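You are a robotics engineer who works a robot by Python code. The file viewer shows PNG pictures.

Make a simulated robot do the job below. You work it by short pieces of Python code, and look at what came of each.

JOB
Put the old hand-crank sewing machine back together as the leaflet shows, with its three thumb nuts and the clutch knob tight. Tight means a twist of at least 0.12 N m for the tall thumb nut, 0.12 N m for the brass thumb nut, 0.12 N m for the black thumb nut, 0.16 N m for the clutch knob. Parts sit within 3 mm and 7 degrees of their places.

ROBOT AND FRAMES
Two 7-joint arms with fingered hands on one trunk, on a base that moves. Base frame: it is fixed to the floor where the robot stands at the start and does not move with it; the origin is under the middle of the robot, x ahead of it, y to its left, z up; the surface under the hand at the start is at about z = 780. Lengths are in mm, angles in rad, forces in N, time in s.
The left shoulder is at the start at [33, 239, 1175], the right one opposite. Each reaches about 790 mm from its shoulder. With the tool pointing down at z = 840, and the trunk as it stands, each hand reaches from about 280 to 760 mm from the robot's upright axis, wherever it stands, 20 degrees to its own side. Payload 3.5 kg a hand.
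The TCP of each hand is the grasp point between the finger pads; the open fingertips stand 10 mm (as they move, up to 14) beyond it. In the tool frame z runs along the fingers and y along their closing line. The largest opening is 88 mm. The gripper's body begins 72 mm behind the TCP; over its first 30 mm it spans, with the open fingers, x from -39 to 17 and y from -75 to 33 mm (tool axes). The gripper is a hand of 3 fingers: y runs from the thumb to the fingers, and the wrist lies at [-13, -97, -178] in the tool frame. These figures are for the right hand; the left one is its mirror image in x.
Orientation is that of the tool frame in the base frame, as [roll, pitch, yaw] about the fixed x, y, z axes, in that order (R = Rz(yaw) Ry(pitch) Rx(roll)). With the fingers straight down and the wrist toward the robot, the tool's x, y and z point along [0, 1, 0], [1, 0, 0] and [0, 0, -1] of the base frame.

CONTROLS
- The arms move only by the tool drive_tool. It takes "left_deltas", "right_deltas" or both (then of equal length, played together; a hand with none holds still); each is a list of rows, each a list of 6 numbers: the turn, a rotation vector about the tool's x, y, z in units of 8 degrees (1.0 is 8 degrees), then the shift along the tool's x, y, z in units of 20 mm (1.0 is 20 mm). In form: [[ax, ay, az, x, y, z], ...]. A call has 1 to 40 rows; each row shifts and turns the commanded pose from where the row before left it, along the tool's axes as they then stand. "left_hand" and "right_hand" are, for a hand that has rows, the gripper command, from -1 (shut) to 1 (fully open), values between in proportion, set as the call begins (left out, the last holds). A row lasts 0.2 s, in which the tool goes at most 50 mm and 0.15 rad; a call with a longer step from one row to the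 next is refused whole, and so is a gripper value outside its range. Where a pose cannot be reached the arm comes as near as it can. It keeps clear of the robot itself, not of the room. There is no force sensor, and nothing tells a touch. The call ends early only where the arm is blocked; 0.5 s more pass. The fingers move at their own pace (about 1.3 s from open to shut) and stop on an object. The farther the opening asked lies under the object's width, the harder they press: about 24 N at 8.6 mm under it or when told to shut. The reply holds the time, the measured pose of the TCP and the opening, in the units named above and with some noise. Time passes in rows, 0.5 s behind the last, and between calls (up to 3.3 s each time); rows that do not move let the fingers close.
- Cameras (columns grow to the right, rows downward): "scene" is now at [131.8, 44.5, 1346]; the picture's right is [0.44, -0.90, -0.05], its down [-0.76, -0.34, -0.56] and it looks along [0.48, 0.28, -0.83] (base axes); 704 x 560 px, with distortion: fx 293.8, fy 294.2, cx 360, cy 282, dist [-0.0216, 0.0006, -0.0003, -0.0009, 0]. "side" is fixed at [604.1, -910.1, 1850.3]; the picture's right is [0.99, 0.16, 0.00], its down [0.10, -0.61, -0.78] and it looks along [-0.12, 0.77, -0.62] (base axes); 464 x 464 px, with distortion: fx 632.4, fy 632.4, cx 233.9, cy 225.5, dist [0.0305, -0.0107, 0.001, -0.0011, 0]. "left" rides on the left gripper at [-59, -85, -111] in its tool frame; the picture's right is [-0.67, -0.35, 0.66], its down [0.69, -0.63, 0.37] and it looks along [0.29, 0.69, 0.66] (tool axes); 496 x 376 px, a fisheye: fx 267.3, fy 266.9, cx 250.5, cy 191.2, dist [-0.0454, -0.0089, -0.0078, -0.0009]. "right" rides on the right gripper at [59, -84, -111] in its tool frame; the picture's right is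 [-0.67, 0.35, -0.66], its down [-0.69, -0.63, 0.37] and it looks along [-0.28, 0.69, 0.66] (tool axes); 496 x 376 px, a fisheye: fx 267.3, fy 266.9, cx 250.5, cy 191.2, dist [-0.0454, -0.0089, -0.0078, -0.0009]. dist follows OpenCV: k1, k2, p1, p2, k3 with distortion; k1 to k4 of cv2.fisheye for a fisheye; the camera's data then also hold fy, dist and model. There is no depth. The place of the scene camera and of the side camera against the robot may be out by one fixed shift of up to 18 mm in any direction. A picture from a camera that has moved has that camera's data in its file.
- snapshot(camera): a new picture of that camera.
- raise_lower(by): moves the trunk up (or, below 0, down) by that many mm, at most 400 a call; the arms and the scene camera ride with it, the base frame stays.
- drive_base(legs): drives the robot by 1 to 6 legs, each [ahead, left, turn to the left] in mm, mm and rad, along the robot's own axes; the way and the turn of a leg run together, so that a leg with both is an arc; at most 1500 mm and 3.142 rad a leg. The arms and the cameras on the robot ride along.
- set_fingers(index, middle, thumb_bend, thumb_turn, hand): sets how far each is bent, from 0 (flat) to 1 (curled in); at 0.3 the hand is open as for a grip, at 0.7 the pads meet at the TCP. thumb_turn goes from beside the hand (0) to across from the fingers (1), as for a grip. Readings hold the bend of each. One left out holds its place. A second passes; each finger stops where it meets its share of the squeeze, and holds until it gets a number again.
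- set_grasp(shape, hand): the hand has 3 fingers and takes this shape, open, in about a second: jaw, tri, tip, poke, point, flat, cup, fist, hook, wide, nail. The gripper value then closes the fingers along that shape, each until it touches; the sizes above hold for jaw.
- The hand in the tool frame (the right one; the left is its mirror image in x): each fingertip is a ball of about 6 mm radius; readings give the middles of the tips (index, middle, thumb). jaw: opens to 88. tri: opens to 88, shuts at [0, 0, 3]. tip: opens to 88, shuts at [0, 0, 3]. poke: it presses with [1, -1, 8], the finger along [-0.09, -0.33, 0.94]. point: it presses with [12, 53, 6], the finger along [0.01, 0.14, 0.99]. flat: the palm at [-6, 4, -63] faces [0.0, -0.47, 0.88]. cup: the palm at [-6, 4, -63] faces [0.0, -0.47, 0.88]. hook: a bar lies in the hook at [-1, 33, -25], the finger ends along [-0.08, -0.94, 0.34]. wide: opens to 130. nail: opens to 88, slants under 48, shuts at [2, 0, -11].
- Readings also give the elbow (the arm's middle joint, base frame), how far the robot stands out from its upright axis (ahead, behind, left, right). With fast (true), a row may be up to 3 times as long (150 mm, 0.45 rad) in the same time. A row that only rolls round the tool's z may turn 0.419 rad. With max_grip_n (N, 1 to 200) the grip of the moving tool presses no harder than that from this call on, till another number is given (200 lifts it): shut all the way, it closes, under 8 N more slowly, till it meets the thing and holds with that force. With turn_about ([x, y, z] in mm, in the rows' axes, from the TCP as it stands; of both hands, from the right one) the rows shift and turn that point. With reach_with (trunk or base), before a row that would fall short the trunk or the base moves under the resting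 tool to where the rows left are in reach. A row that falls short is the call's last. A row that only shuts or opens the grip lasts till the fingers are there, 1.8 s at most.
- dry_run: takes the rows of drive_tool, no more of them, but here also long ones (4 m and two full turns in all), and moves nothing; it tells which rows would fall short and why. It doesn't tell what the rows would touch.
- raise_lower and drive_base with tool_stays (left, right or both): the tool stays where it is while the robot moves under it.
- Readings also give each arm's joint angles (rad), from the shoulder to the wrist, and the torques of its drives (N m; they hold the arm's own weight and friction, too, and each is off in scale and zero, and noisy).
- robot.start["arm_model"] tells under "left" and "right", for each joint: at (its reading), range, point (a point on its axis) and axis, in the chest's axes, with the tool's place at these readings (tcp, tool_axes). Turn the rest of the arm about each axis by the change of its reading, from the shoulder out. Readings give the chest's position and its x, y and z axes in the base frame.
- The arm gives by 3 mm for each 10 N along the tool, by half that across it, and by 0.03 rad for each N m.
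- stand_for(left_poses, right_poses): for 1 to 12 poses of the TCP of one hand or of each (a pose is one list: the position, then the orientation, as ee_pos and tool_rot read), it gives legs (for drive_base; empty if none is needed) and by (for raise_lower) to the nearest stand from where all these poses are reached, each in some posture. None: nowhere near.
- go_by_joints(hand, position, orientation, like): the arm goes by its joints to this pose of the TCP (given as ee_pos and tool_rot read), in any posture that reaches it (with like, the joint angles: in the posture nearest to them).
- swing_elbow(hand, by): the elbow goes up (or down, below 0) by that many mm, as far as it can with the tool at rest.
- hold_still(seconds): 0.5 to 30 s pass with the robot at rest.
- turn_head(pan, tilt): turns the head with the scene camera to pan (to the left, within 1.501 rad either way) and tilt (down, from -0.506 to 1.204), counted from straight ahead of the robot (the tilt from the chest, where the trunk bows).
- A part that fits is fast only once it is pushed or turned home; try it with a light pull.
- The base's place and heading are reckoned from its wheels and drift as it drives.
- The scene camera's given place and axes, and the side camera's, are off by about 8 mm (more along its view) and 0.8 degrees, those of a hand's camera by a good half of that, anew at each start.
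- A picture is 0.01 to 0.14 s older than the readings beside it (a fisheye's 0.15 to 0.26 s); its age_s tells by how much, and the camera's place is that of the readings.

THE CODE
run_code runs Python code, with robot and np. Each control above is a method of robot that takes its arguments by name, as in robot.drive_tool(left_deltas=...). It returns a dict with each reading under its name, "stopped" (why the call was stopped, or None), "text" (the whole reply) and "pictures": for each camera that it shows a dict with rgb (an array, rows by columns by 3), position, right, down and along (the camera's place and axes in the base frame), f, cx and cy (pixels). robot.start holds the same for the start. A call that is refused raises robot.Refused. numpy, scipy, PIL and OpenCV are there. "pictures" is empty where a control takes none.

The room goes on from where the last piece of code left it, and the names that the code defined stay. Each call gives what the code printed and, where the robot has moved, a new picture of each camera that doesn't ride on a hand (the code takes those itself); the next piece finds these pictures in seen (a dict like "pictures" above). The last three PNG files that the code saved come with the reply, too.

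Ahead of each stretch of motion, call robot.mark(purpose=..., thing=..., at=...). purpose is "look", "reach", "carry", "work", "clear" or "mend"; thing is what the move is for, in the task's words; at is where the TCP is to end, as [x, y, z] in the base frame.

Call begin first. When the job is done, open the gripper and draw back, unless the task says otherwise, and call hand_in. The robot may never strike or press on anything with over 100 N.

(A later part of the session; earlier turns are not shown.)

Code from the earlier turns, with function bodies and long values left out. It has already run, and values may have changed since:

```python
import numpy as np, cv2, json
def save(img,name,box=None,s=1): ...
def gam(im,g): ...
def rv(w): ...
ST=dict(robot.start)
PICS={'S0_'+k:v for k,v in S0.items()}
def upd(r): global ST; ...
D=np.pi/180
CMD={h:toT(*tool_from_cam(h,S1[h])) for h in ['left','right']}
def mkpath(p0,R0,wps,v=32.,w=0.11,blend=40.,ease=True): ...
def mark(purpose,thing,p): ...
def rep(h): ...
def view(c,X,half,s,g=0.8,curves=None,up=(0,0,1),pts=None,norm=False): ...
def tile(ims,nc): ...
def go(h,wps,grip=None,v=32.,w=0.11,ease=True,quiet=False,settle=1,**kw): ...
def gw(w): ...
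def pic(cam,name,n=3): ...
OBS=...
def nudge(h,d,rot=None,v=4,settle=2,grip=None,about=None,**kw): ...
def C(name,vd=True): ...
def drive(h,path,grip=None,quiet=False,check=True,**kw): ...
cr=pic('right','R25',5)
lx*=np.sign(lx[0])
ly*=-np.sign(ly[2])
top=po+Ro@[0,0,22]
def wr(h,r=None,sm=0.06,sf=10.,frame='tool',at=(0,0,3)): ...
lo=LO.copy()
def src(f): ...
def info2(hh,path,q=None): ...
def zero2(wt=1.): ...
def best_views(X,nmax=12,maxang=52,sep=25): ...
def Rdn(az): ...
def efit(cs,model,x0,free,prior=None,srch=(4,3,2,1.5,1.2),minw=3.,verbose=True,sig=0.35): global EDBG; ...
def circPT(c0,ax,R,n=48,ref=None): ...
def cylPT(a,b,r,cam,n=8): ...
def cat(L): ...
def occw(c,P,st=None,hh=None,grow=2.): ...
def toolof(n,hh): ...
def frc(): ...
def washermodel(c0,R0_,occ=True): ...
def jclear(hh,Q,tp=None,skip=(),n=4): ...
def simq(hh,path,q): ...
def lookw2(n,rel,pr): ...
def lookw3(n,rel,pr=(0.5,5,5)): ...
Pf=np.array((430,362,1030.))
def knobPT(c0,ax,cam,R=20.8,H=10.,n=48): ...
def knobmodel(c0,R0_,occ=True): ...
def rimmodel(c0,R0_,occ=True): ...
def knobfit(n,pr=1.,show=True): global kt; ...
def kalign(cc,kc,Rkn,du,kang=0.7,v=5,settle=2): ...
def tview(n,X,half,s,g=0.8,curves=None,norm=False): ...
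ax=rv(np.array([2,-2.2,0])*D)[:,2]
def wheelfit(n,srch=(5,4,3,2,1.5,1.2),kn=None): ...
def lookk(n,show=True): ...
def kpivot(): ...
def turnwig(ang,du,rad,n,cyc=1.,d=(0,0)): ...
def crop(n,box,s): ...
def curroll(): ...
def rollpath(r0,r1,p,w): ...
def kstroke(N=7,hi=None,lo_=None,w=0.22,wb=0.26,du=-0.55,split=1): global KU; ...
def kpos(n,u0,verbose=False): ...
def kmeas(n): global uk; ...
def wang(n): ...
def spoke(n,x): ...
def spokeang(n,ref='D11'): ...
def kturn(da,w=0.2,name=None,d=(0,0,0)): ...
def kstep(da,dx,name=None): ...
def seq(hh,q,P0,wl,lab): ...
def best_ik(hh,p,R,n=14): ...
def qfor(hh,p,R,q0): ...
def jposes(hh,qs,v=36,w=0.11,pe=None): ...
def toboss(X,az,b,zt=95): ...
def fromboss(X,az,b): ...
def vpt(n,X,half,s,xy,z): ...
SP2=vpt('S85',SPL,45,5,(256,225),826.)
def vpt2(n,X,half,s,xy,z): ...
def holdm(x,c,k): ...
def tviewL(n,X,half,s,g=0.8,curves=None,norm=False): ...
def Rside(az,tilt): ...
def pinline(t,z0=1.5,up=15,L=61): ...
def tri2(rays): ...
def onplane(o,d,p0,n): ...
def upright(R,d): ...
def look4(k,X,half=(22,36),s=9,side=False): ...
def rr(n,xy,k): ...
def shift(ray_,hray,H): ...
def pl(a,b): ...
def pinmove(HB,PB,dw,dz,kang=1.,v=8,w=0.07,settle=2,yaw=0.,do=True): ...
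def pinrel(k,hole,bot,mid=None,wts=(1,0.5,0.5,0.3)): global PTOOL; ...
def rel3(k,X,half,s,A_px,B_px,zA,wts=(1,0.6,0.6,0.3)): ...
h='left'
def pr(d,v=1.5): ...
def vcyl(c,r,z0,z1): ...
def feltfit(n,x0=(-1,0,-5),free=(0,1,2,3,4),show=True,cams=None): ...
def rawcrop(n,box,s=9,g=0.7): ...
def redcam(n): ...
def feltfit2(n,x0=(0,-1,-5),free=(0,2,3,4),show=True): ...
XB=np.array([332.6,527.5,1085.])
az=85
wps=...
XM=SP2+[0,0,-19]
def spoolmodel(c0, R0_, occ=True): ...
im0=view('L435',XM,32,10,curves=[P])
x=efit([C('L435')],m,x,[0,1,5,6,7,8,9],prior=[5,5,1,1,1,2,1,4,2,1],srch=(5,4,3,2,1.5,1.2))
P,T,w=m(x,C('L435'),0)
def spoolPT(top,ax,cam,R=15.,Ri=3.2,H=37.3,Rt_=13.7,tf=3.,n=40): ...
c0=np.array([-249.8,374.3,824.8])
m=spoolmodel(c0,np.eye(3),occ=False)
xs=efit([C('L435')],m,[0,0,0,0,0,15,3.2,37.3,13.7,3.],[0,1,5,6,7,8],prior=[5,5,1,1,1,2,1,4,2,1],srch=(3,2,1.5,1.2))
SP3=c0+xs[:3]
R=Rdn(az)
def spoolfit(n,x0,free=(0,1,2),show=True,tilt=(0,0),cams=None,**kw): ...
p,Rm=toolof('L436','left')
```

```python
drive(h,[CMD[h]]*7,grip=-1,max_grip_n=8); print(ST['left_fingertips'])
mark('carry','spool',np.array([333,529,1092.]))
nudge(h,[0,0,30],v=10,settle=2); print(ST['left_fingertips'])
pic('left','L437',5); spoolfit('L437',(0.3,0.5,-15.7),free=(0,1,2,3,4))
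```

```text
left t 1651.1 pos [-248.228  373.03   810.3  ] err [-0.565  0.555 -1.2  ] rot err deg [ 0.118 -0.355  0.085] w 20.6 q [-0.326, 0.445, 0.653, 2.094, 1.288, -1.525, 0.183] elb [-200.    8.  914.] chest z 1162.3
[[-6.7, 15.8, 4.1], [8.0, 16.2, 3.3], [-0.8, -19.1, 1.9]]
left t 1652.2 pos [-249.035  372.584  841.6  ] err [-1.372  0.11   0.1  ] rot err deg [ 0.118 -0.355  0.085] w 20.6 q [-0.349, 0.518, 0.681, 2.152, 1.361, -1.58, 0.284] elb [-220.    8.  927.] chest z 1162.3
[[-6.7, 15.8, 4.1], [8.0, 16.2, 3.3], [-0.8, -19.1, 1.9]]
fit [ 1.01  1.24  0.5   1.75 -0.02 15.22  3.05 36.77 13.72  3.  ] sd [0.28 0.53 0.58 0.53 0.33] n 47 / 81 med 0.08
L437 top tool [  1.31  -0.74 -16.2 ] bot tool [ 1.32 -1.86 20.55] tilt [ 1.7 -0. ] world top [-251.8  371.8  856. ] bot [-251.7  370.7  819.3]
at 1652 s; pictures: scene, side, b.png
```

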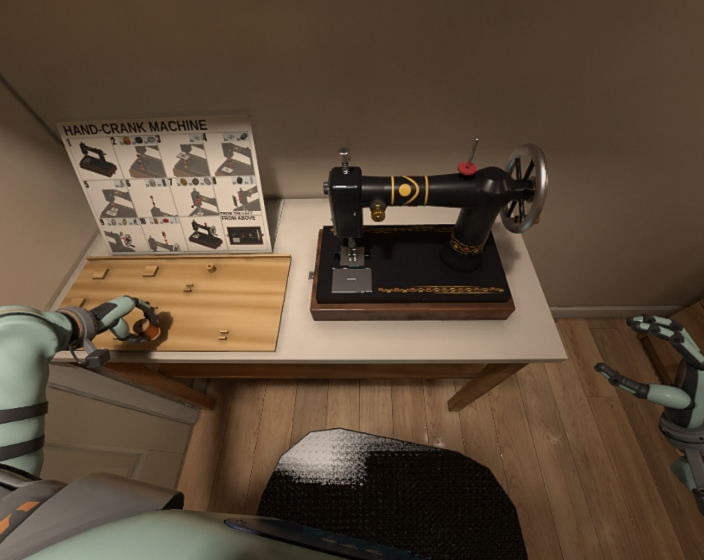

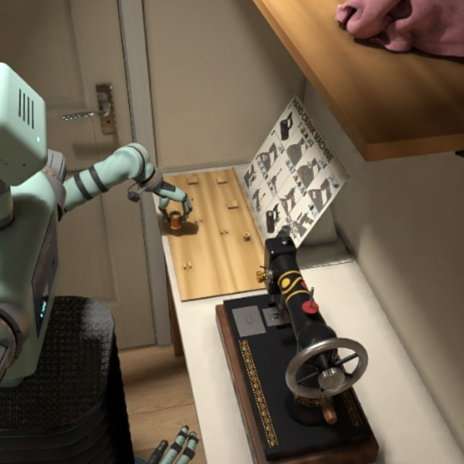

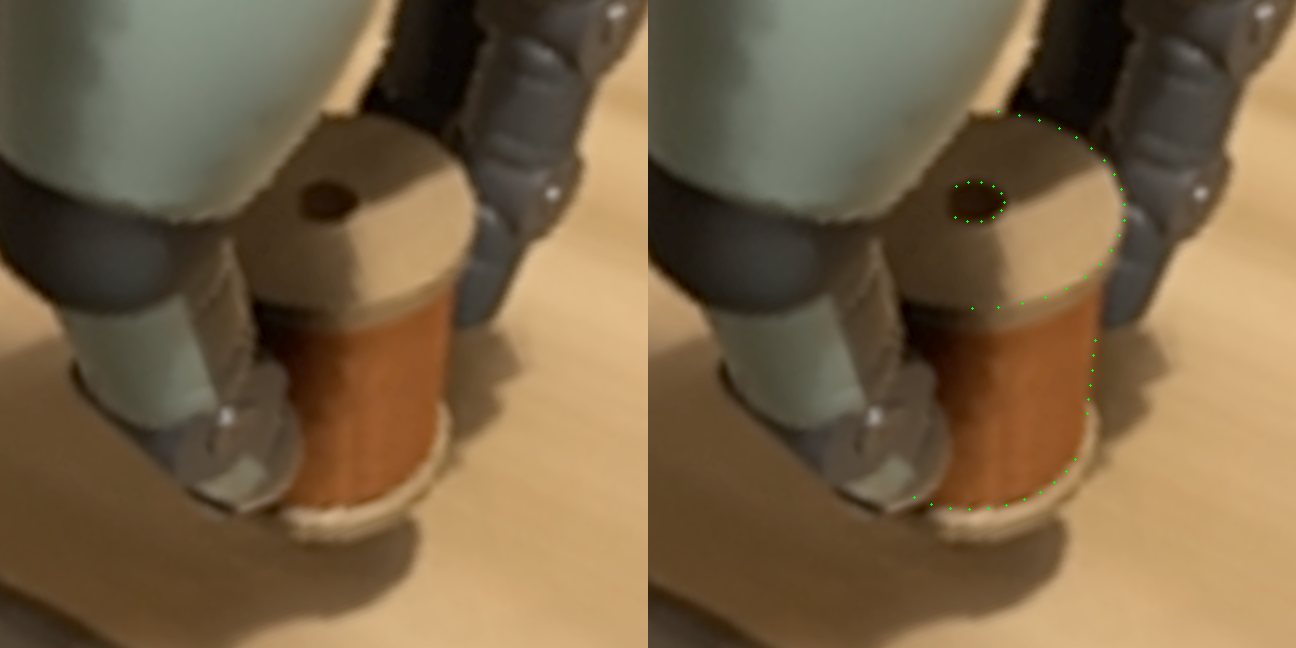

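```python
pc,Rc=CMD[h]; q0=np.array(ST['left_joint angles'])
w3=[(pc+[15,15,40],Rdn(az-1)),(np.array([-120,490,1000.]),Rdn(78)),(np.array([10,545,1125.]),Rdn(71)),(np.array([145,552,1172.]),Rdn(64)),(np.array([280,538,1168.]),Rdn(57)),(np.array([333,530,1156.]),Rdn(55)),(np.array([337.3,528.8,1144.]),Rdn(55))]
pb=mkpath(pc,Rc,w3,v=30,w=0.11,ease=True); info2(h,pb,q0); jclear(h,simq(h,pb,q0)[4:],None,n=5)
bp=np.array([p+R_@np.array([1.3,-1.9,20.6]) for p,R_ in pb]); print([(k,round(float(min(OBS[k](bp+[0,0,3]))-15),1)) for k in ('tallnut','head','spin','leaflet')]); print(bp[-6:].round(1))
go(h,w3,v=30,settle=3); print(ST['left_fingertips'])
XS2=np.array([332.6,528,1125.]); look4(438,XS2,(24,44),7,side=True); spoolfit('L438',(1.3,-0.7,-16.2),free=(0,1,2,3,4),tilt=(1.7,0))
```

```text
left 28 ok True [ 1.62  0.38 -0.7   1.42  1.62 -2.04  1.4 ] mg 0.27 (row 4, q4) maxdq 0.15 elb [  29.  406. 1176.] wr [ 271.  457. 1322.]
jclear [('spin', (25, 'middle', 23)), ('tallnut', (60, 'index', 14)), ('topstud', (70, 'index', 14)), ('boss', (70, 'index', 23)), ('wheel', (72, 'index', 23))]
[('tallnut', 40.4), ('head', 71.5), ('spin', -2.6), ('leaflet', 168.9)]
[[ 227.1  542.3 1148.9]
 [ 256.7  539.2 1147.9]
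 [ 285.9  535.7 1144.7]
 [ 313.6  531.7 1137.8]
 [ 330.7  528.9 1128.8]
 [ 335.1  528.  1123.4]]
left t 1659.3 pos [ 332.456  530.757 1146.1  ] err [-4.844  1.957  2.1  ] rot err deg [ 0.037 -0.306  0.119] w 21.5 q [1.62, 0.4, -0.7, 1.452, 1.639, -2.049, 1.417] elb [  21.  413. 1177.] chest z 1163.7
[[-7.6, 13.9, 2.6], [6.9, 15.1, 3.0], [0.3, -20.0, 1.8]]
fit [-1.94  4.82  4.35  2.93  2.58 15.22  3.05 36.77 13.72  3.  ] sd [0.27 0.5  0.55 0.52 0.36] n 50 / 81 med 0.24
L438 top tool [ -0.64  -5.52 -20.55] bot tool [-2.3  -7.4  16.13] tilt [2.9 2.6] world top [ 329.1  524.7 1165.4] bot [ 329.5  522.1 1128.7]
at 1659 s; pictures: scene, side, a.png, b.png
```

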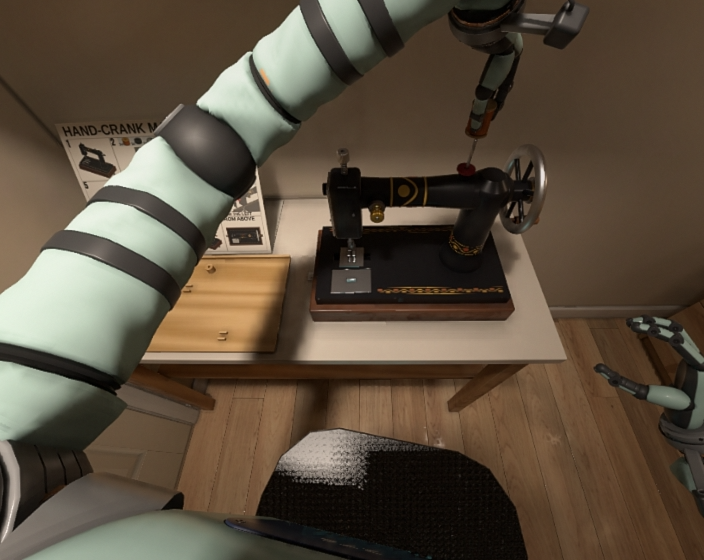

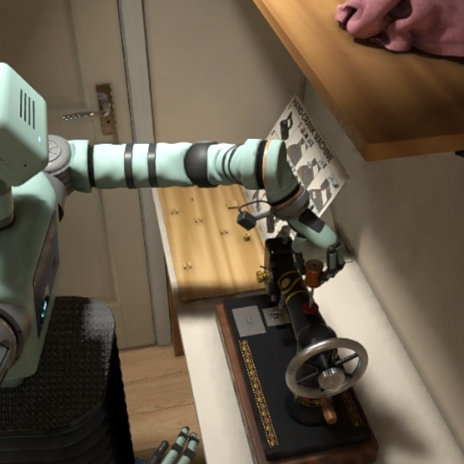

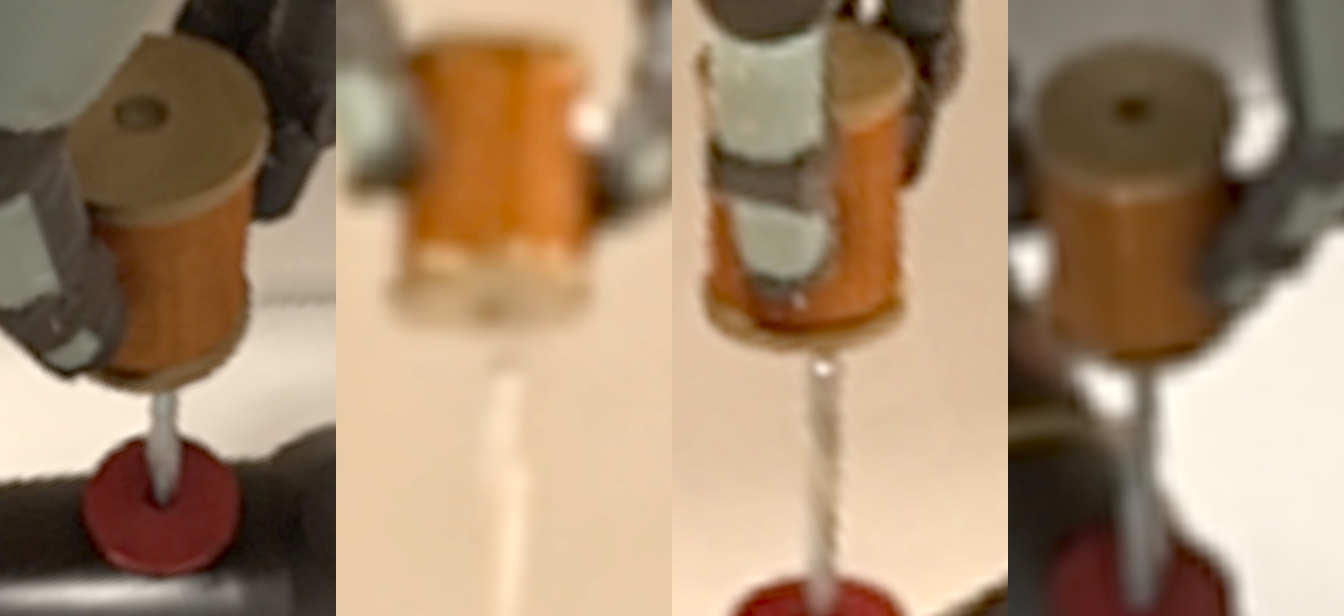

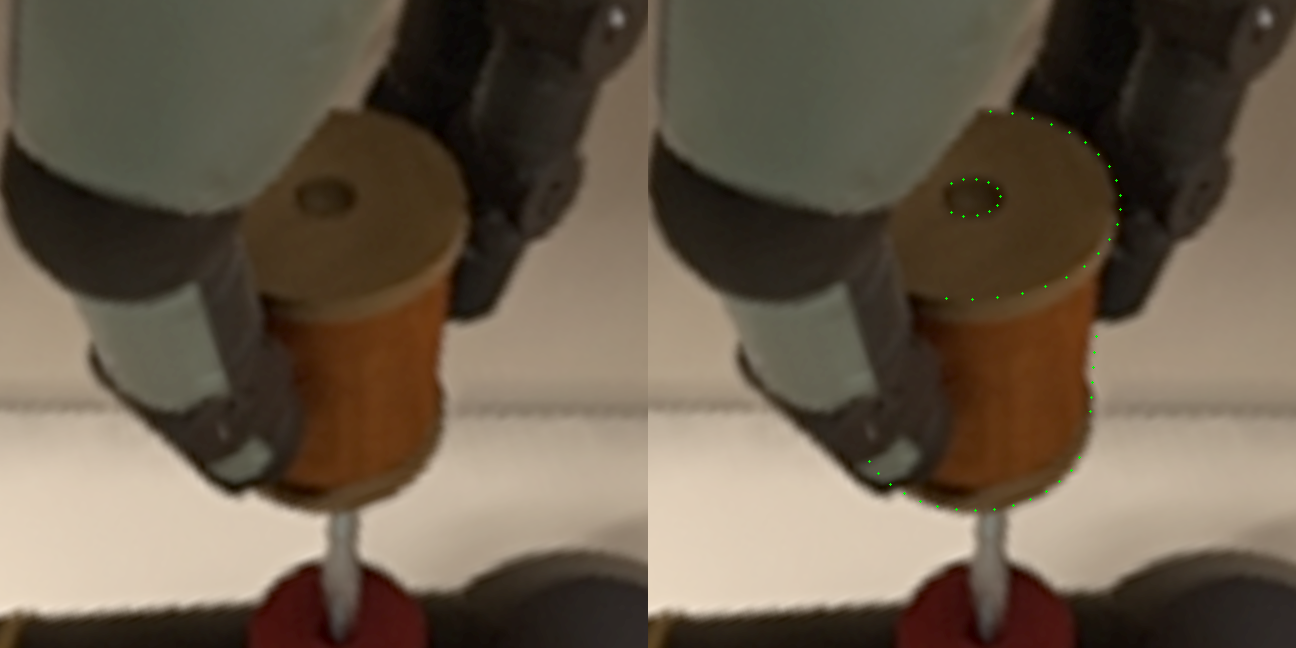

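```python
nudge(h,[1.9,0.2,-7.5],v=3,settle=3)
XS2=np.array([332.6,528,1120.]); look4(439,XS2,(22,30),8,side=True)
zero2(1.)
```

```text
left t 1660.6 pos [ 335.406  530.081 1137.9  ] err [-3.794  1.081  1.4  ] rot err deg [ 0.037 -0.306  0.119] w 21.5 q [1.606, 0.391, -0.707, 1.456, 1.618, -2.035, 1.414] elb [  21.  409. 1172.] chest z 1163.7
at 1661 s; pictures: scene, side, a.png
```

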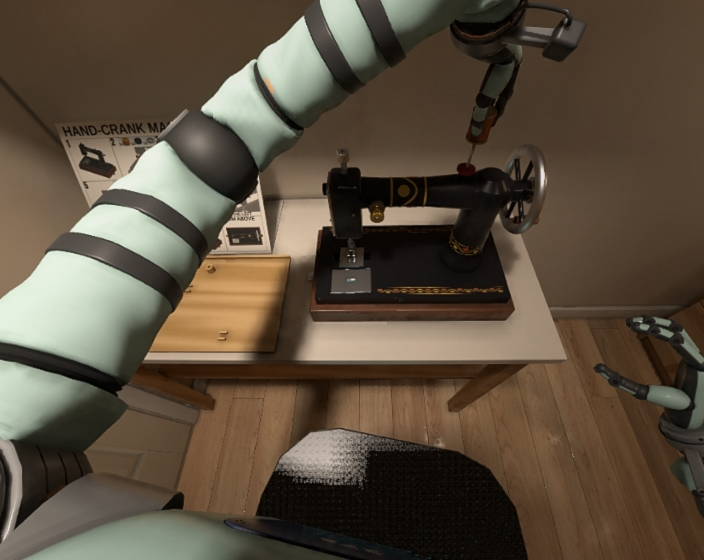

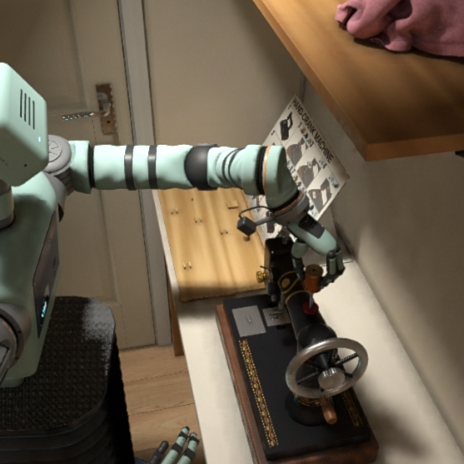

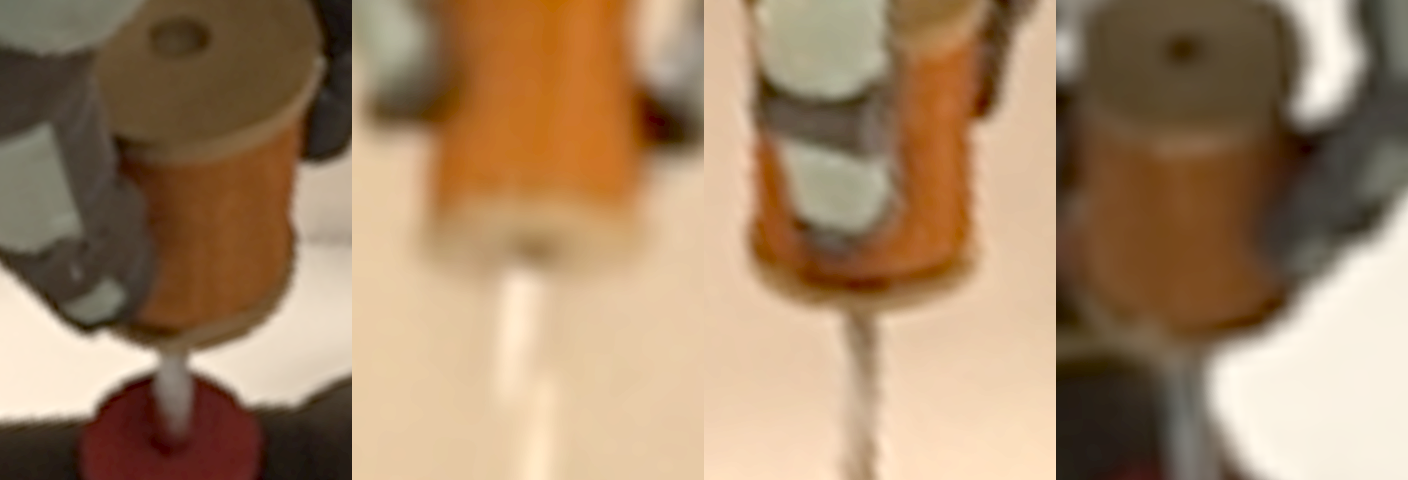

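```python
def spoolPT2(top,ax,cam,R=15.2,Ri=3.1,H=36.8,Rt_=13.7,tf=3.,n=40):
    d=cam-top; d=d-ax*(d@ax); d/=np.linalg.norm(d); L=[]
    P,T,er=circPT(top,ax,R,n,ref=d); k=er@d<0.0; L.append((P[k],T[k]))
    P,T,er=circPT(top,ax,Ri,14,ref=d); L.append((P,T))
    P,T,er=circPT(top-ax*tf,ax,R,n,ref=d); k=er@d>0.45; L.append((P[k],T[k]))
    P,T,er=circPT(top-ax*H,ax,R,n,ref=d); k=er@d>0.3; L.append((P[k],T[k]))
    L.append(cylPT(top-ax*0.5*H,top-ax*(H-9),Rt_,cam,6))
    return cat(L)
def smodel2(c0,R0_,occ=True):
    def m(x,c,k):
        P,T=spoolPT2(c0+R0_@x[:3],(R0_@rv(np.r_[x[3:5],0]*D))[:,2],c['position']); return P,T,(occw(c,P,grow=0.5) if occ else np.ones(len(P)))
    return m
n='L439'; p,Rm=toolof(n,'left'); c0=p+Rm@np.array([1.3,-1.5,-16.5]); m=smodel2(c0,np.eye(3))
x=efit([C(n)],m,[0,0,0,0,0],[0,1,2,3,4],prior=[3,3,0.7,5,5],srch=(3,2,1.5,1.2)); P,T,w=m(x,C(n),0)
top=c0+x[:3]; ax=rv(np.r_[x[3:5],0]*D)[:,2]; bot=top-ax*36.8; print('top',top,'bot',bot,'tool',Rm.T@(top-p),Rm.T@(bot-p))
cf=np.array([331.5,529.,1069.5]); mf=washermodel(cf,np.eye(3),occ=False); cr=redcam(n)
def mf2(x,c,k):
    P,T,er=circPT(cf+x[:3],[0,0,1],13.7,40,ref=[0,-1,0]); k=(er[:,1]<0.75); P=P+np.outer(np.where(er[:,1]>0,1.45,-1.45),[0,0,1]); return P[k],T[k]
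xf=efit([cr],mf2,[0,0,0],[0,1],prior=[4,4,1],srch=(4,3,2,1.5)); print('felt',cf+xf)
Pf=mf2(xf,cr,0)[0]
save(tile([view(n,np.array([332.6,528,1115.]),(28,52),8,g=0.6,curves=[P[w>0],Pf])]+[view(k,np.array([332.6,524,1120.]),(28,52),8,g=0.55,norm=99.5) for k in ('D439','D435')],3),'a.png')
```

```text
Traceback (most recent call last):
  File "code851", line 14, in <module>
    x=efit([C(n)],m,[0,0,0,0,0],[0,1,2,3,4],prior=[3,3,0.7,5,5],srch=(3,2,1.5,1.2)); P,T,w=m(x,C(n),0)
  File "code657", line 17, in efit
    x2=x.copy(); x2[i]+=0.05; J[:,a]=((proj(c,model(x2,c,k)[0])-p)*n).sum(1)/0.05
                                       ~~~~~~~~~~~~~~~~~~~~~~~~^~
ValueError: operands could not be broadcast together with shapes (79,2) (78,2)
at 1661 s; pictures: none, as the robot has not moved
```

```python
def spoolPT2(top,ax,cam,R=15.2,Ri=3.1,H=36.8,Rt_=13.7,tf=3.,n=40):
    d=cam-top; d=d-ax*(d@ax); d/=np.linalg.norm(d); L=[]
    P,T,er=circPT(top,ax,R,n,ref=d); k=er@d<0.05; L.append((P[k],T[k]))
    P,T,er=circPT(top,ax,Ri,14,ref=d); L.append((P,T))
    P,T,er=circPT(top-ax*tf,ax,R,n,ref=d); k=er@d>0.5; L.append((P[k],T[k]))
    P,T,er=circPT(top-ax*H,ax,R,n,ref=d); k=er@d>0.25; L.append((P[k],T[k]))
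    L.append(cylPT(top-ax*0.5*H,top-ax*(H-9),Rt_,cam,6))
    return cat(L)
n='L439'; p,Rm=toolof(n,'left'); c0=p+Rm@np.array([1.3,-1.5,-16.5]); m=smodel2(c0,np.eye(3))
x=efit([C(n)],m,[0,0,0,0,0],[0,1,2,3,4],prior=[3,3,0.7,5,5],srch=(3,2,1.5,1.2)); P,T,w=m(x,C(n),0)
top=c0+x[:3]; ax=rv(np.r_[x[3:5],0]*D)[:,2]; bot=top-ax*36.8; print('top',top,'bot',bot,'tool',Rm.T@(top-p),Rm.T@(bot-p))
cf=np.array([331.5,529.,1069.5]); cr=redcam(n)
def mf2(x,c,k):
    P,T,er=circPT(cf+x[:3],[0,0,1],13.7,40,ref=[0,-1,0]); k=(er[:,1]<0.75); P=P+np.outer(np.where(er[:,1]>0.01,1.45,-1.45),[0,0,1]); return P[k],T[k]
xf=efit([cr],mf2,[0,0,0],[0,1],prior=[4,4,1],srch=(4,3,2,1.5)); print('felt',cf+xf)
Pf=mf2(xf,cr,0)[0]
save(tile([view(n,np.array([332.6,528,1115.]),(28,52),8,g=0.6,curves=[P[w>0],Pf])]+[view(k,np.array([332.6,524,1120.]),(28,52),8,g=0.55,norm=99.5) for k in ('D439','D435')],3),'a.png')
```

```text
fit [-0.54 -0.2   0.21  0.45 -0.04] sd [0.12 0.41 0.41 0.39 0.38] n 52 / 77 med 0.15
top [ 332.801  528.47  1153.608] bot [ 332.824  528.76  1116.809] tool [  1.626  -1.97  -16.71 ] [ 1.875 -1.703 20.088]
fit [ 0.69 -3.21  0.  ] sd [0.18 0.19] n 30 / 31 med 0.38
felt [ 332.191  525.795 1069.5  ]
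at 1661 s; pictures: a.png
```

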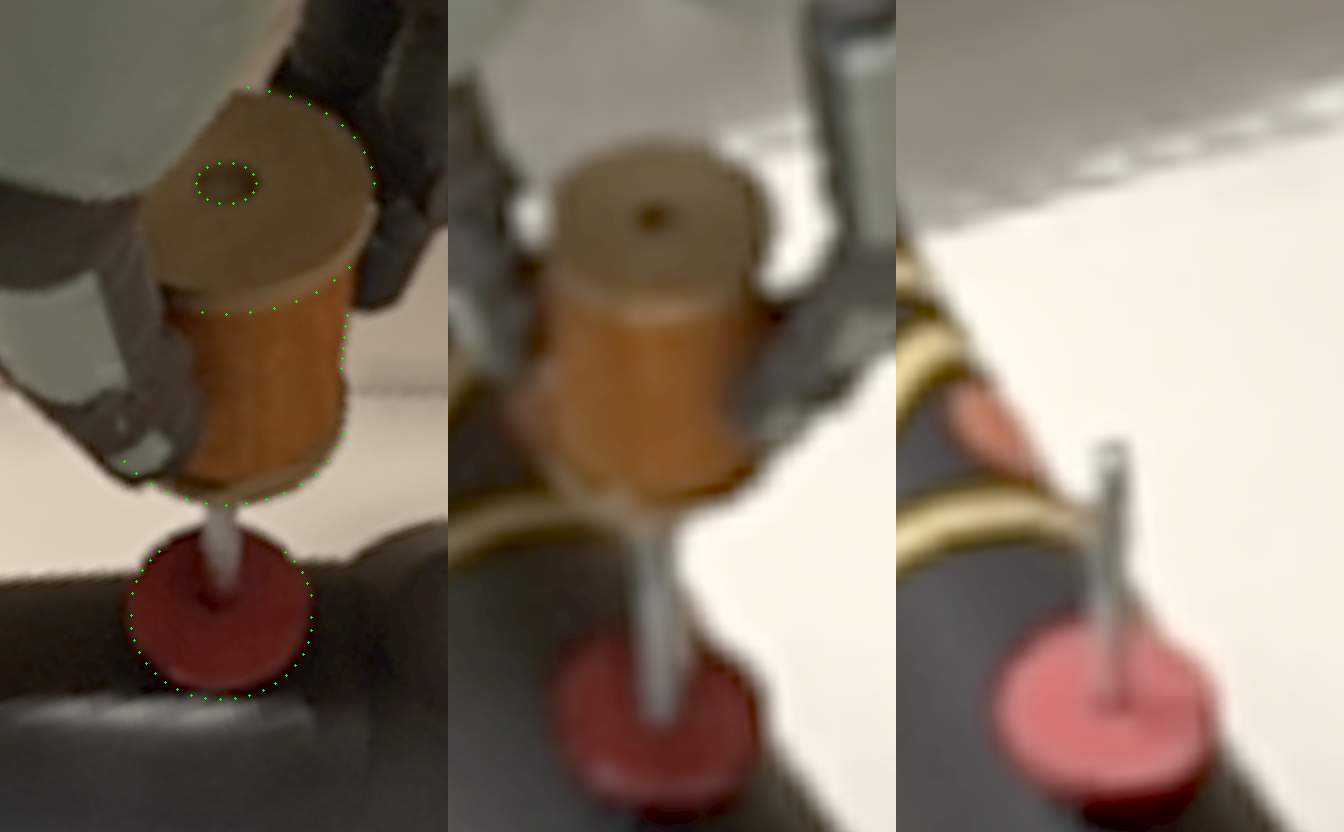

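```python
nudge(h,[-0.5,0.6,-1],v=1,settle=0); nudge(h,[0,0,-6],v=1.5,settle=2); print(wr(h),ST['left_fingertips'])
look4(440,np.array([332.6,528,1115.]),(22,38),8,side=True)
```

```text
left t 1661.5 pos [ 335.909  529.999 1137.7  ] err [-2.791  0.399  2.2  ] rot err deg [ 0.037 -0.306  0.119] w 19.8 q [1.604, 0.393, -0.707, 1.459, 1.618, -2.033, 1.414] elb [  22.  410. 1173.] chest z 1163.7
left t 1662.8 pos [ 334.141  530.981 1131.3  ] err [-4.559  1.381  1.8  ] rot err deg [ 0.037 -0.306  0.119] w 19.8 q [1.588, 0.393, -0.712, 1.466, 1.602, -2.023, 1.408] elb [  21.  411. 1169.] chest z 1163.7
(array([ 0.1, -0.4,  0.4]), array([ 0.006, -0.002, -0.022]), 0.061) [[-7.6, 13.9, 2.6], [7.2, 15.9, 3.3], [-1.1, -19.5, 2.8]]
at 1663 s; pictures: scene, side, a.png
```

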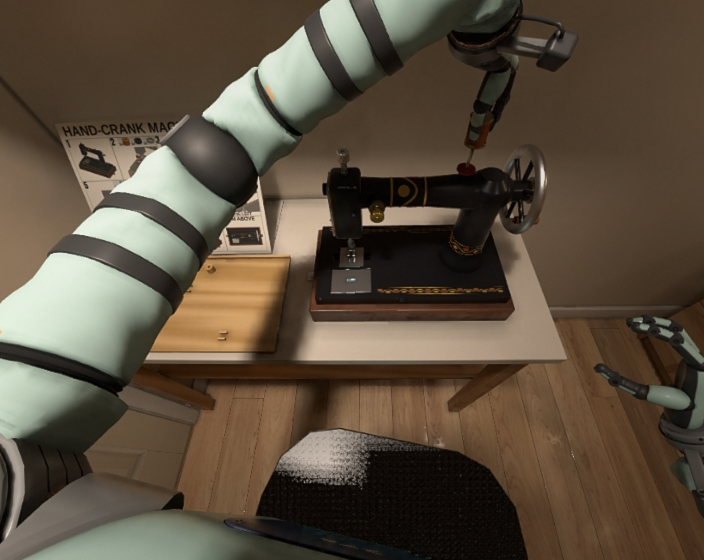

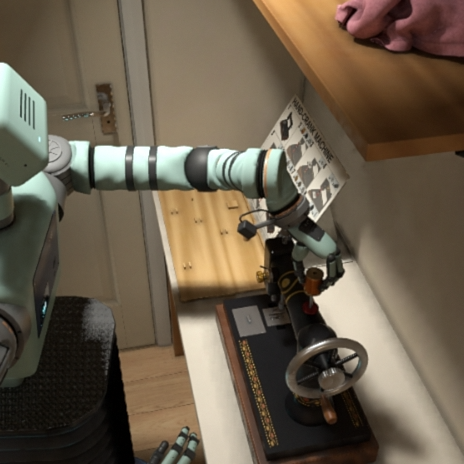

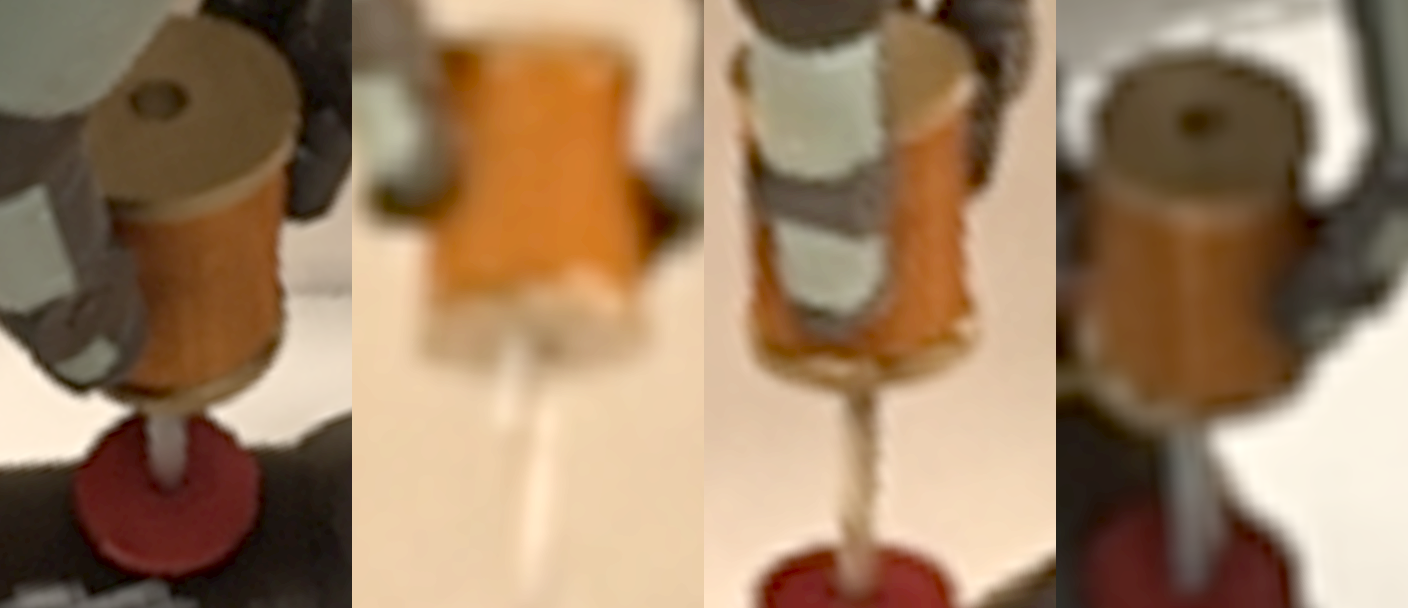

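```python
nudge(h,[0,-0.4,-36],v=4,settle=2); print(wr(h),ST['left_fingertips'])
look4(441,np.array([332.6,528,1090.]),(22,38),8,side=True)
```

```text
left t 1665.3 pos [ 334.62   531.976 1095.5  ] err [-4.08   2.776  2.   ] rot err deg [ 0.037 -0.306  0.119] w 19.8 q [1.504, 0.377, -0.723, 1.508, 1.518, -1.986, 1.395] elb [  18.  408. 1141.] chest z 1163.9
(array([ 0.2, -1.2, -0.1]), array([ 0.003, -0.001, -0.011]), 0.061) [[-7.6, 13.9, 2.6], [6.1, 15.0, 3.1], [-1.1, -19.5, 2.8]]
at 1665 s; pictures: scene, side, a.png
```

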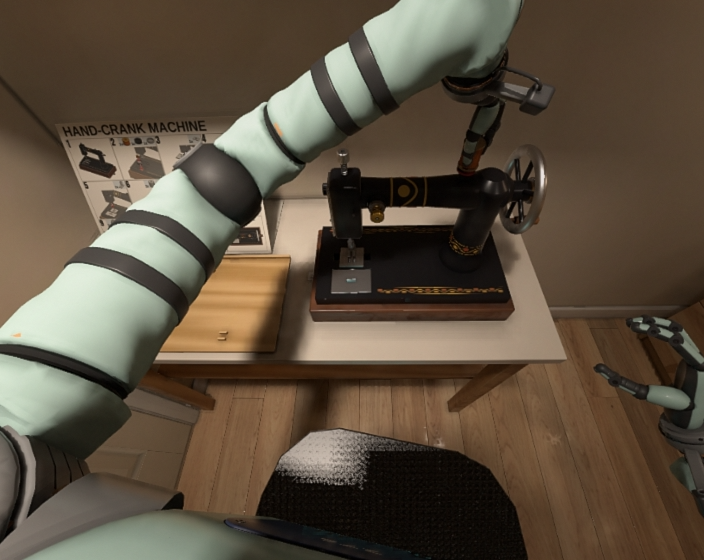

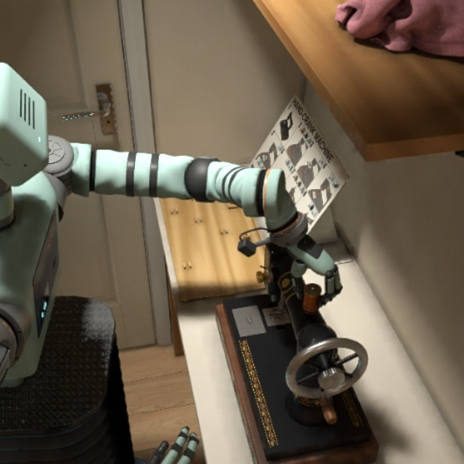

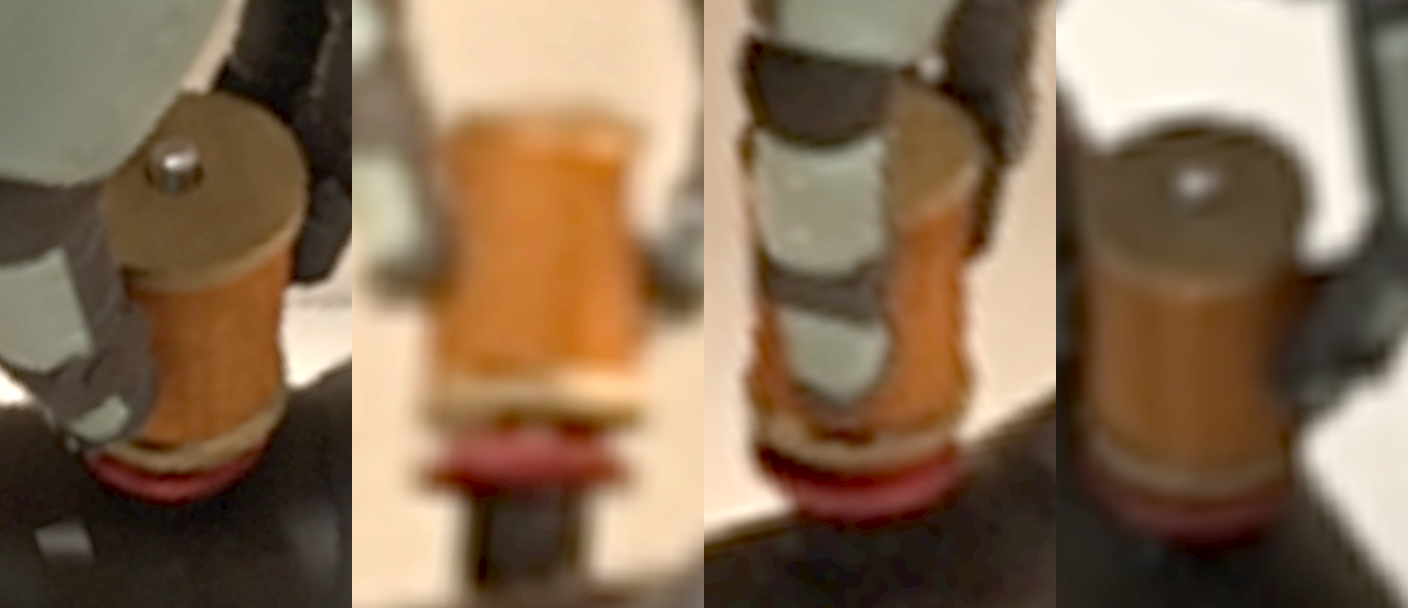

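```python
nudge(h,[-0.2,-0.5,-5.5],v=2,settle=2); print(wr(h),ST['left_fingertips'])
look4(442,np.array([332.6,528,1090.]),(22,38),8,side=True)
```

```text
left t 1666.4 pos [ 334.119  529.494 1091.2  ] err [-4.381  0.794  3.2  ] rot err deg [ 0.103 -0.212  0.119] w 19.8 q [1.494, 0.377, -0.728, 1.518, 1.51, -1.983, 1.4] elb [  18.  409. 1136.] chest z 1163.9
(array([ 1.4, -0.3, -1.8]), array([-0.005, -0.001,  0.047]), 0.061) [[-7.6, 13.9, 2.6], [6.1, 15.0, 3.1], [-1.1, -19.5, 2.8]]
at 1666 s; pictures: scene, side, a.png
```

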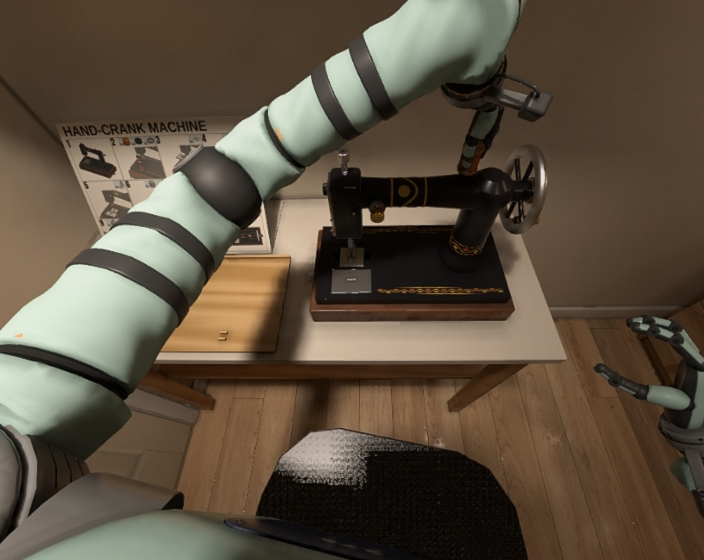

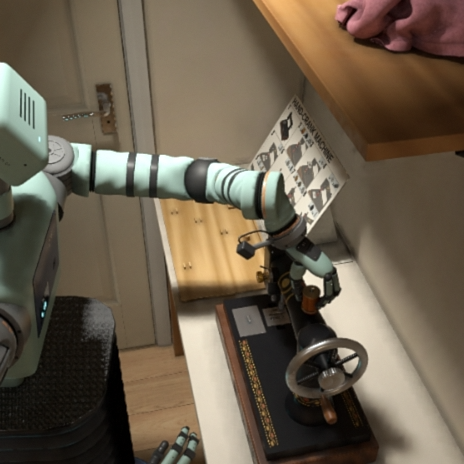

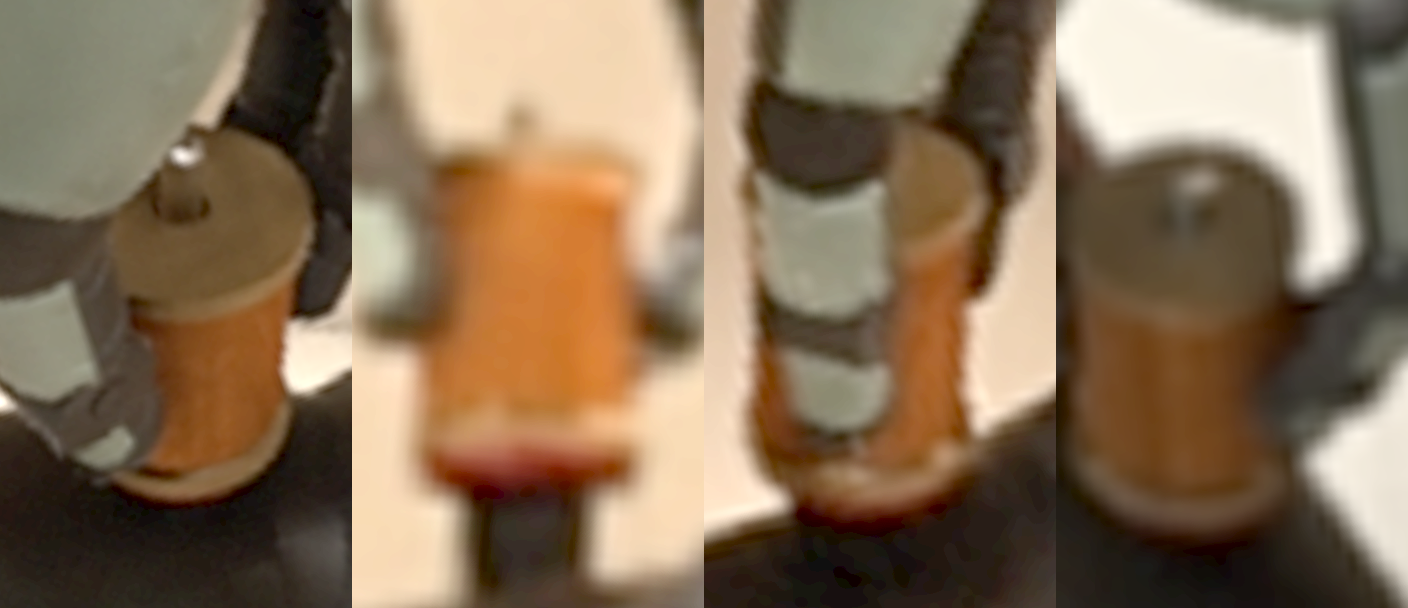

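```python
OBS['spool']=vcyl((333,529),15.5,1068,1109); OBS['spin']=vcyl((333,529),2.5,1060,1117)
p0,R0=CMD[h]; q0=np.array(ST['left_joint angles'])
tp=[[-7.4,34,3],[7.4,34,3],[0,-35,3]]
for pe,ae in (((-40,440,1060),45),((-60,450,1030),40),((-40,430,1100),50)):
    pe=np.array(pe,float)
    wps=[(p0+[0,0,45],R0),(p0+[-10,1,75],R0),(np.array([270,535,1172.]),Rdn(55)),(np.array([145,520,1172.]),Rdn(53)),(np.array([20,480,1135.]),Rdn((53+ae)/2)),(pe,Rdn(ae))]
    path=mkpath(p0,R0,wps,v=32,w=0.11,ease=True); info2(h,path,q0); jclear(h,simq(h,path,q0)[3:],tp,n=5)
print(np.array([p for p,_ in path[:6]]).round(1))
```

```text
left 18 ok True [ 0.42  1.09  0.3   2.26  2.14 -2.07  0.85] mg 0.25 (row 17, q4) maxdq 0.16 elb [-277.  240. 1045.] wr [-117.  380. 1238.]
jclear [('spin', (44, 'index', 0)), ('spool', (47, 'index', 0)), ('tallnut', (54, 'index', 7)), ('topstud', (62, 'index', 7)), ('head', (87, 'index', 8))]
left 19 ok True [ 0.35  0.98  0.35  2.19  2.13 -2.11  0.64] mg 0.32 (row 18, q4) maxdq 0.15 elb [-266.  227. 1012.] wr [-142.  397. 1208.]
jclear [('spin', (44, 'index', 0)), ('spool', (47, 'index', 0)), ('tallnut', (54, 'index', 7)), ('topstud', (62, 'index', 7)), ('head', (87, 'index', 8))]
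left 18 ok True [ 0.48  1.22  0.32  2.28  2.23 -2.06  1.01] mg 0.23 (row 17, q4) maxdq 0.16 elb [-291.  245. 1088.] wr [-112.  364. 1278.]
jclear [('spin', (43, 'index', 0)), ('spool', (46, 'index', 0)), ('tallnut', (55, 'index', 7)), ('topstud', (63, 'index', 7)), ('head', (88, 'index', 8))]
[[ 338.5  528.7 1095.8]
 [ 337.7  528.8 1117. ]
 [ 331.7  529.4 1144.8]
 [ 313.4  531.1 1162.4]
 [ 285.6  533.1 1169.2]
 [ 255.5  532.7 1171.6]]
at 1666 s; pictures: none, as the robot has not moved
```

```python
pe=np.array([-60,450,1030.]); ae=40
mark('clear','spool',pe)
drive(h,[CMD[h]]*4,grip=gw(58),max_grip_n=200); print(ST['left_fingertips'])
assert ST['left_fingertips'][0][1]>26 and ST['left_fingertips'][2][1]<-26
wps=[(p0+[0,0,45],R0),(p0+[-10,1,75],R0),(np.array([270,535,1172.]),Rdn(55)),(np.array([145,520,1172.]),Rdn(53)),(np.array([20,480,1135.]),Rdn((53+ae)/2)),(pe,Rdn(ae))]
go(h,wps,v=30,w=0.11,settle=3)
XF_=np.array([332.6,528,1088.]); look4(443,XF_,(26,40),7,side=True)
save(C('L443')['rgb'],'b.png'); save(C('R443')['rgb'],'c.png')
```

```text
left t 1668.6 pos [ 334.552  529.225 1090.7  ] err [-3.948  0.525  2.7  ] rot err deg [ 0.037 -0.306  0.119] w 57.6 q [1.492, 0.377, -0.728, 1.52, 1.508, -1.981, 1.4] elb [  18.  409. 1136.] chest z 1163.9
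[[-6.9, 34.9, 3.2], [7.0, 35.5, 3.8], [-0.2, -36.5, 2.0]]
left t 1673.9 pos [ -63.748  450.606 1030.5  ] err [-3.748  0.606  0.5  ] rot err deg [ 0.068 -0.437  0.28 ] w 57.6 q [0.356, 0.979, 0.353, 2.19, 2.133, -2.114, 0.654] elb [-268.  226. 1011.] chest z 1164.2
code26:11: RuntimeWarning: invalid value encountered in divide
  lo,hi=np.percentile(im,[0.5,norm]); im=np.clip((im.astype(float)-lo)/(hi-lo),0,1)*255
code4:2: RuntimeWarning: invalid value encountered in cast
  def gam(im,g): return (255*(im/255.)**g).astype(np.uint8)
at 1674 s; pictures: scene, side, a.png, b.png, c.png
```

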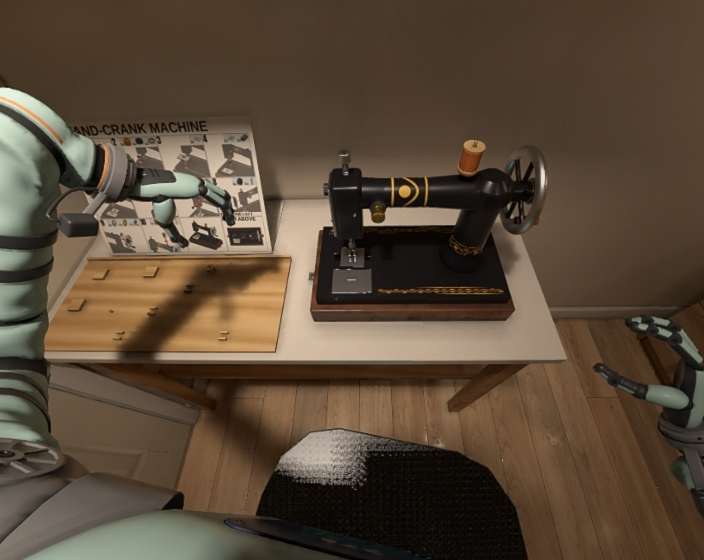

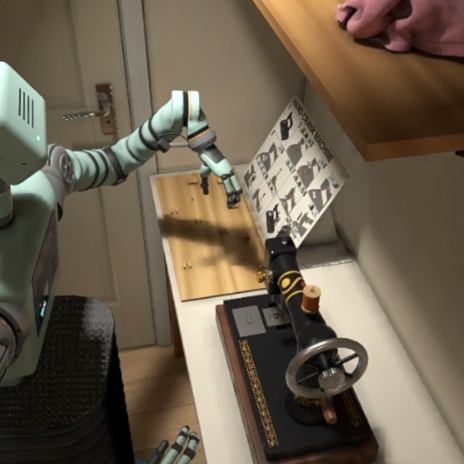

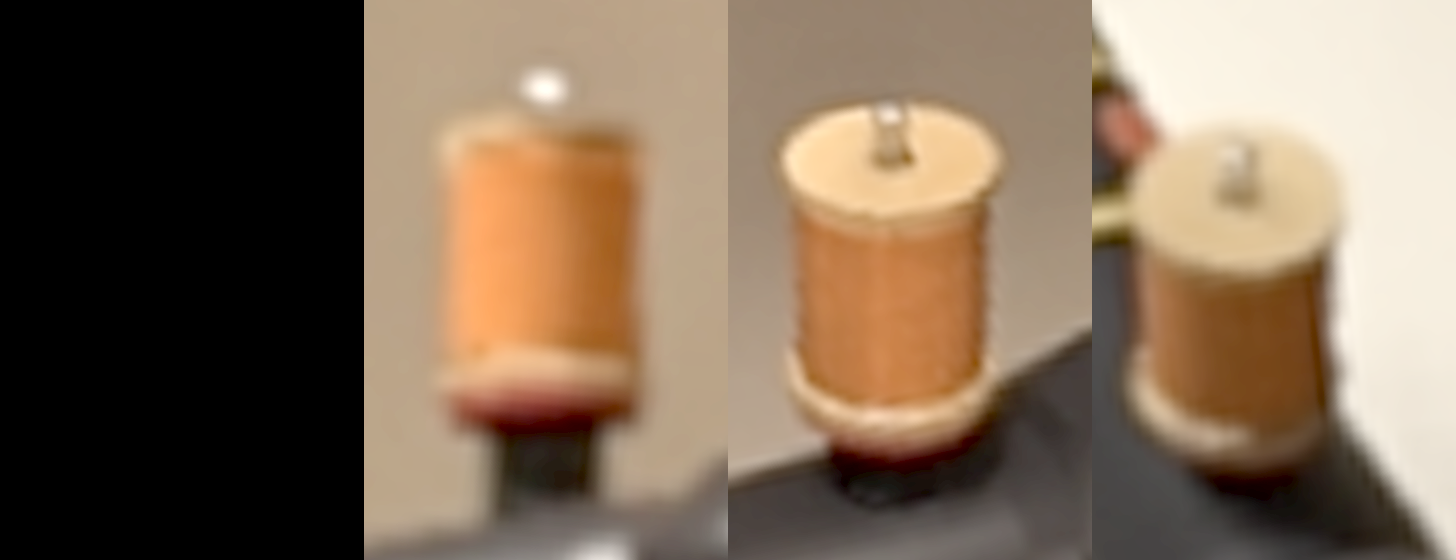

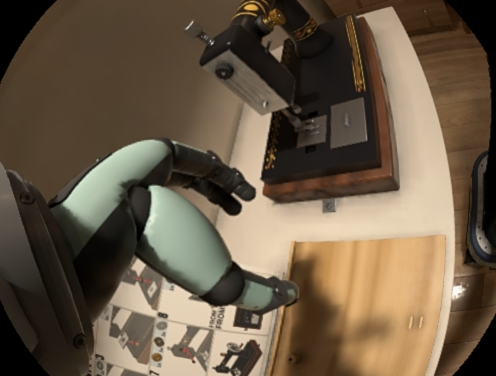

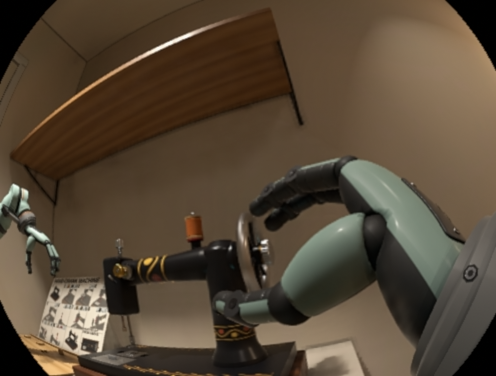

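```python
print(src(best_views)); print(lo,lx,ly); print(len(PICS), list(PICS.keys())[:12])
st0=robot.start['pictures']; print(st0.keys())
a=cv2.resize(np.ascontiguousarray(st0['side']['rgb']).astype(np.uint8),None,fx=1.7,fy=1.7,interpolation=cv2.INTER_CUBIC)
b_=cv2.resize(np.ascontiguousarray(C('D443')['rgb']).astype(np.uint8),None,fx=1.7,fy=1.7,interpolation=cv2.INTER_CUBIC)
save(tile([gam(a,0.8),gam(b_,0.8)],2),'a.png')
save(gam(np.ascontiguousarray(st0['scene']['rgb']).astype(np.uint8),0.8),'b.png')
pic('left','L444',10)
save(view('L444',np.array([140,510,930.]),(150,190),2.6,g=0.6),'c.png')
```

```text
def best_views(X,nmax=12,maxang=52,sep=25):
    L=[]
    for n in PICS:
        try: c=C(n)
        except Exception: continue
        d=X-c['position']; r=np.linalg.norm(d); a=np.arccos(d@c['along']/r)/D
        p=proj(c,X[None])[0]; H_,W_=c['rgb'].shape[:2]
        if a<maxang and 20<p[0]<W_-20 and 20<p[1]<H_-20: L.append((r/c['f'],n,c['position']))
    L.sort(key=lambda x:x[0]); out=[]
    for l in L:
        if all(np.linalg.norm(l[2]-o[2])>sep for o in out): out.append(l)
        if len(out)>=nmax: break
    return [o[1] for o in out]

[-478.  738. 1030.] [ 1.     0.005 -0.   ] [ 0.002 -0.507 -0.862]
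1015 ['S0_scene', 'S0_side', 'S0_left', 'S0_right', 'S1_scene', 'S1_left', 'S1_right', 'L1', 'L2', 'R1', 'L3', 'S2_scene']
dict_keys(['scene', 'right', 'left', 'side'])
at 1674 s; pictures: a.png, b.png, c.png
```

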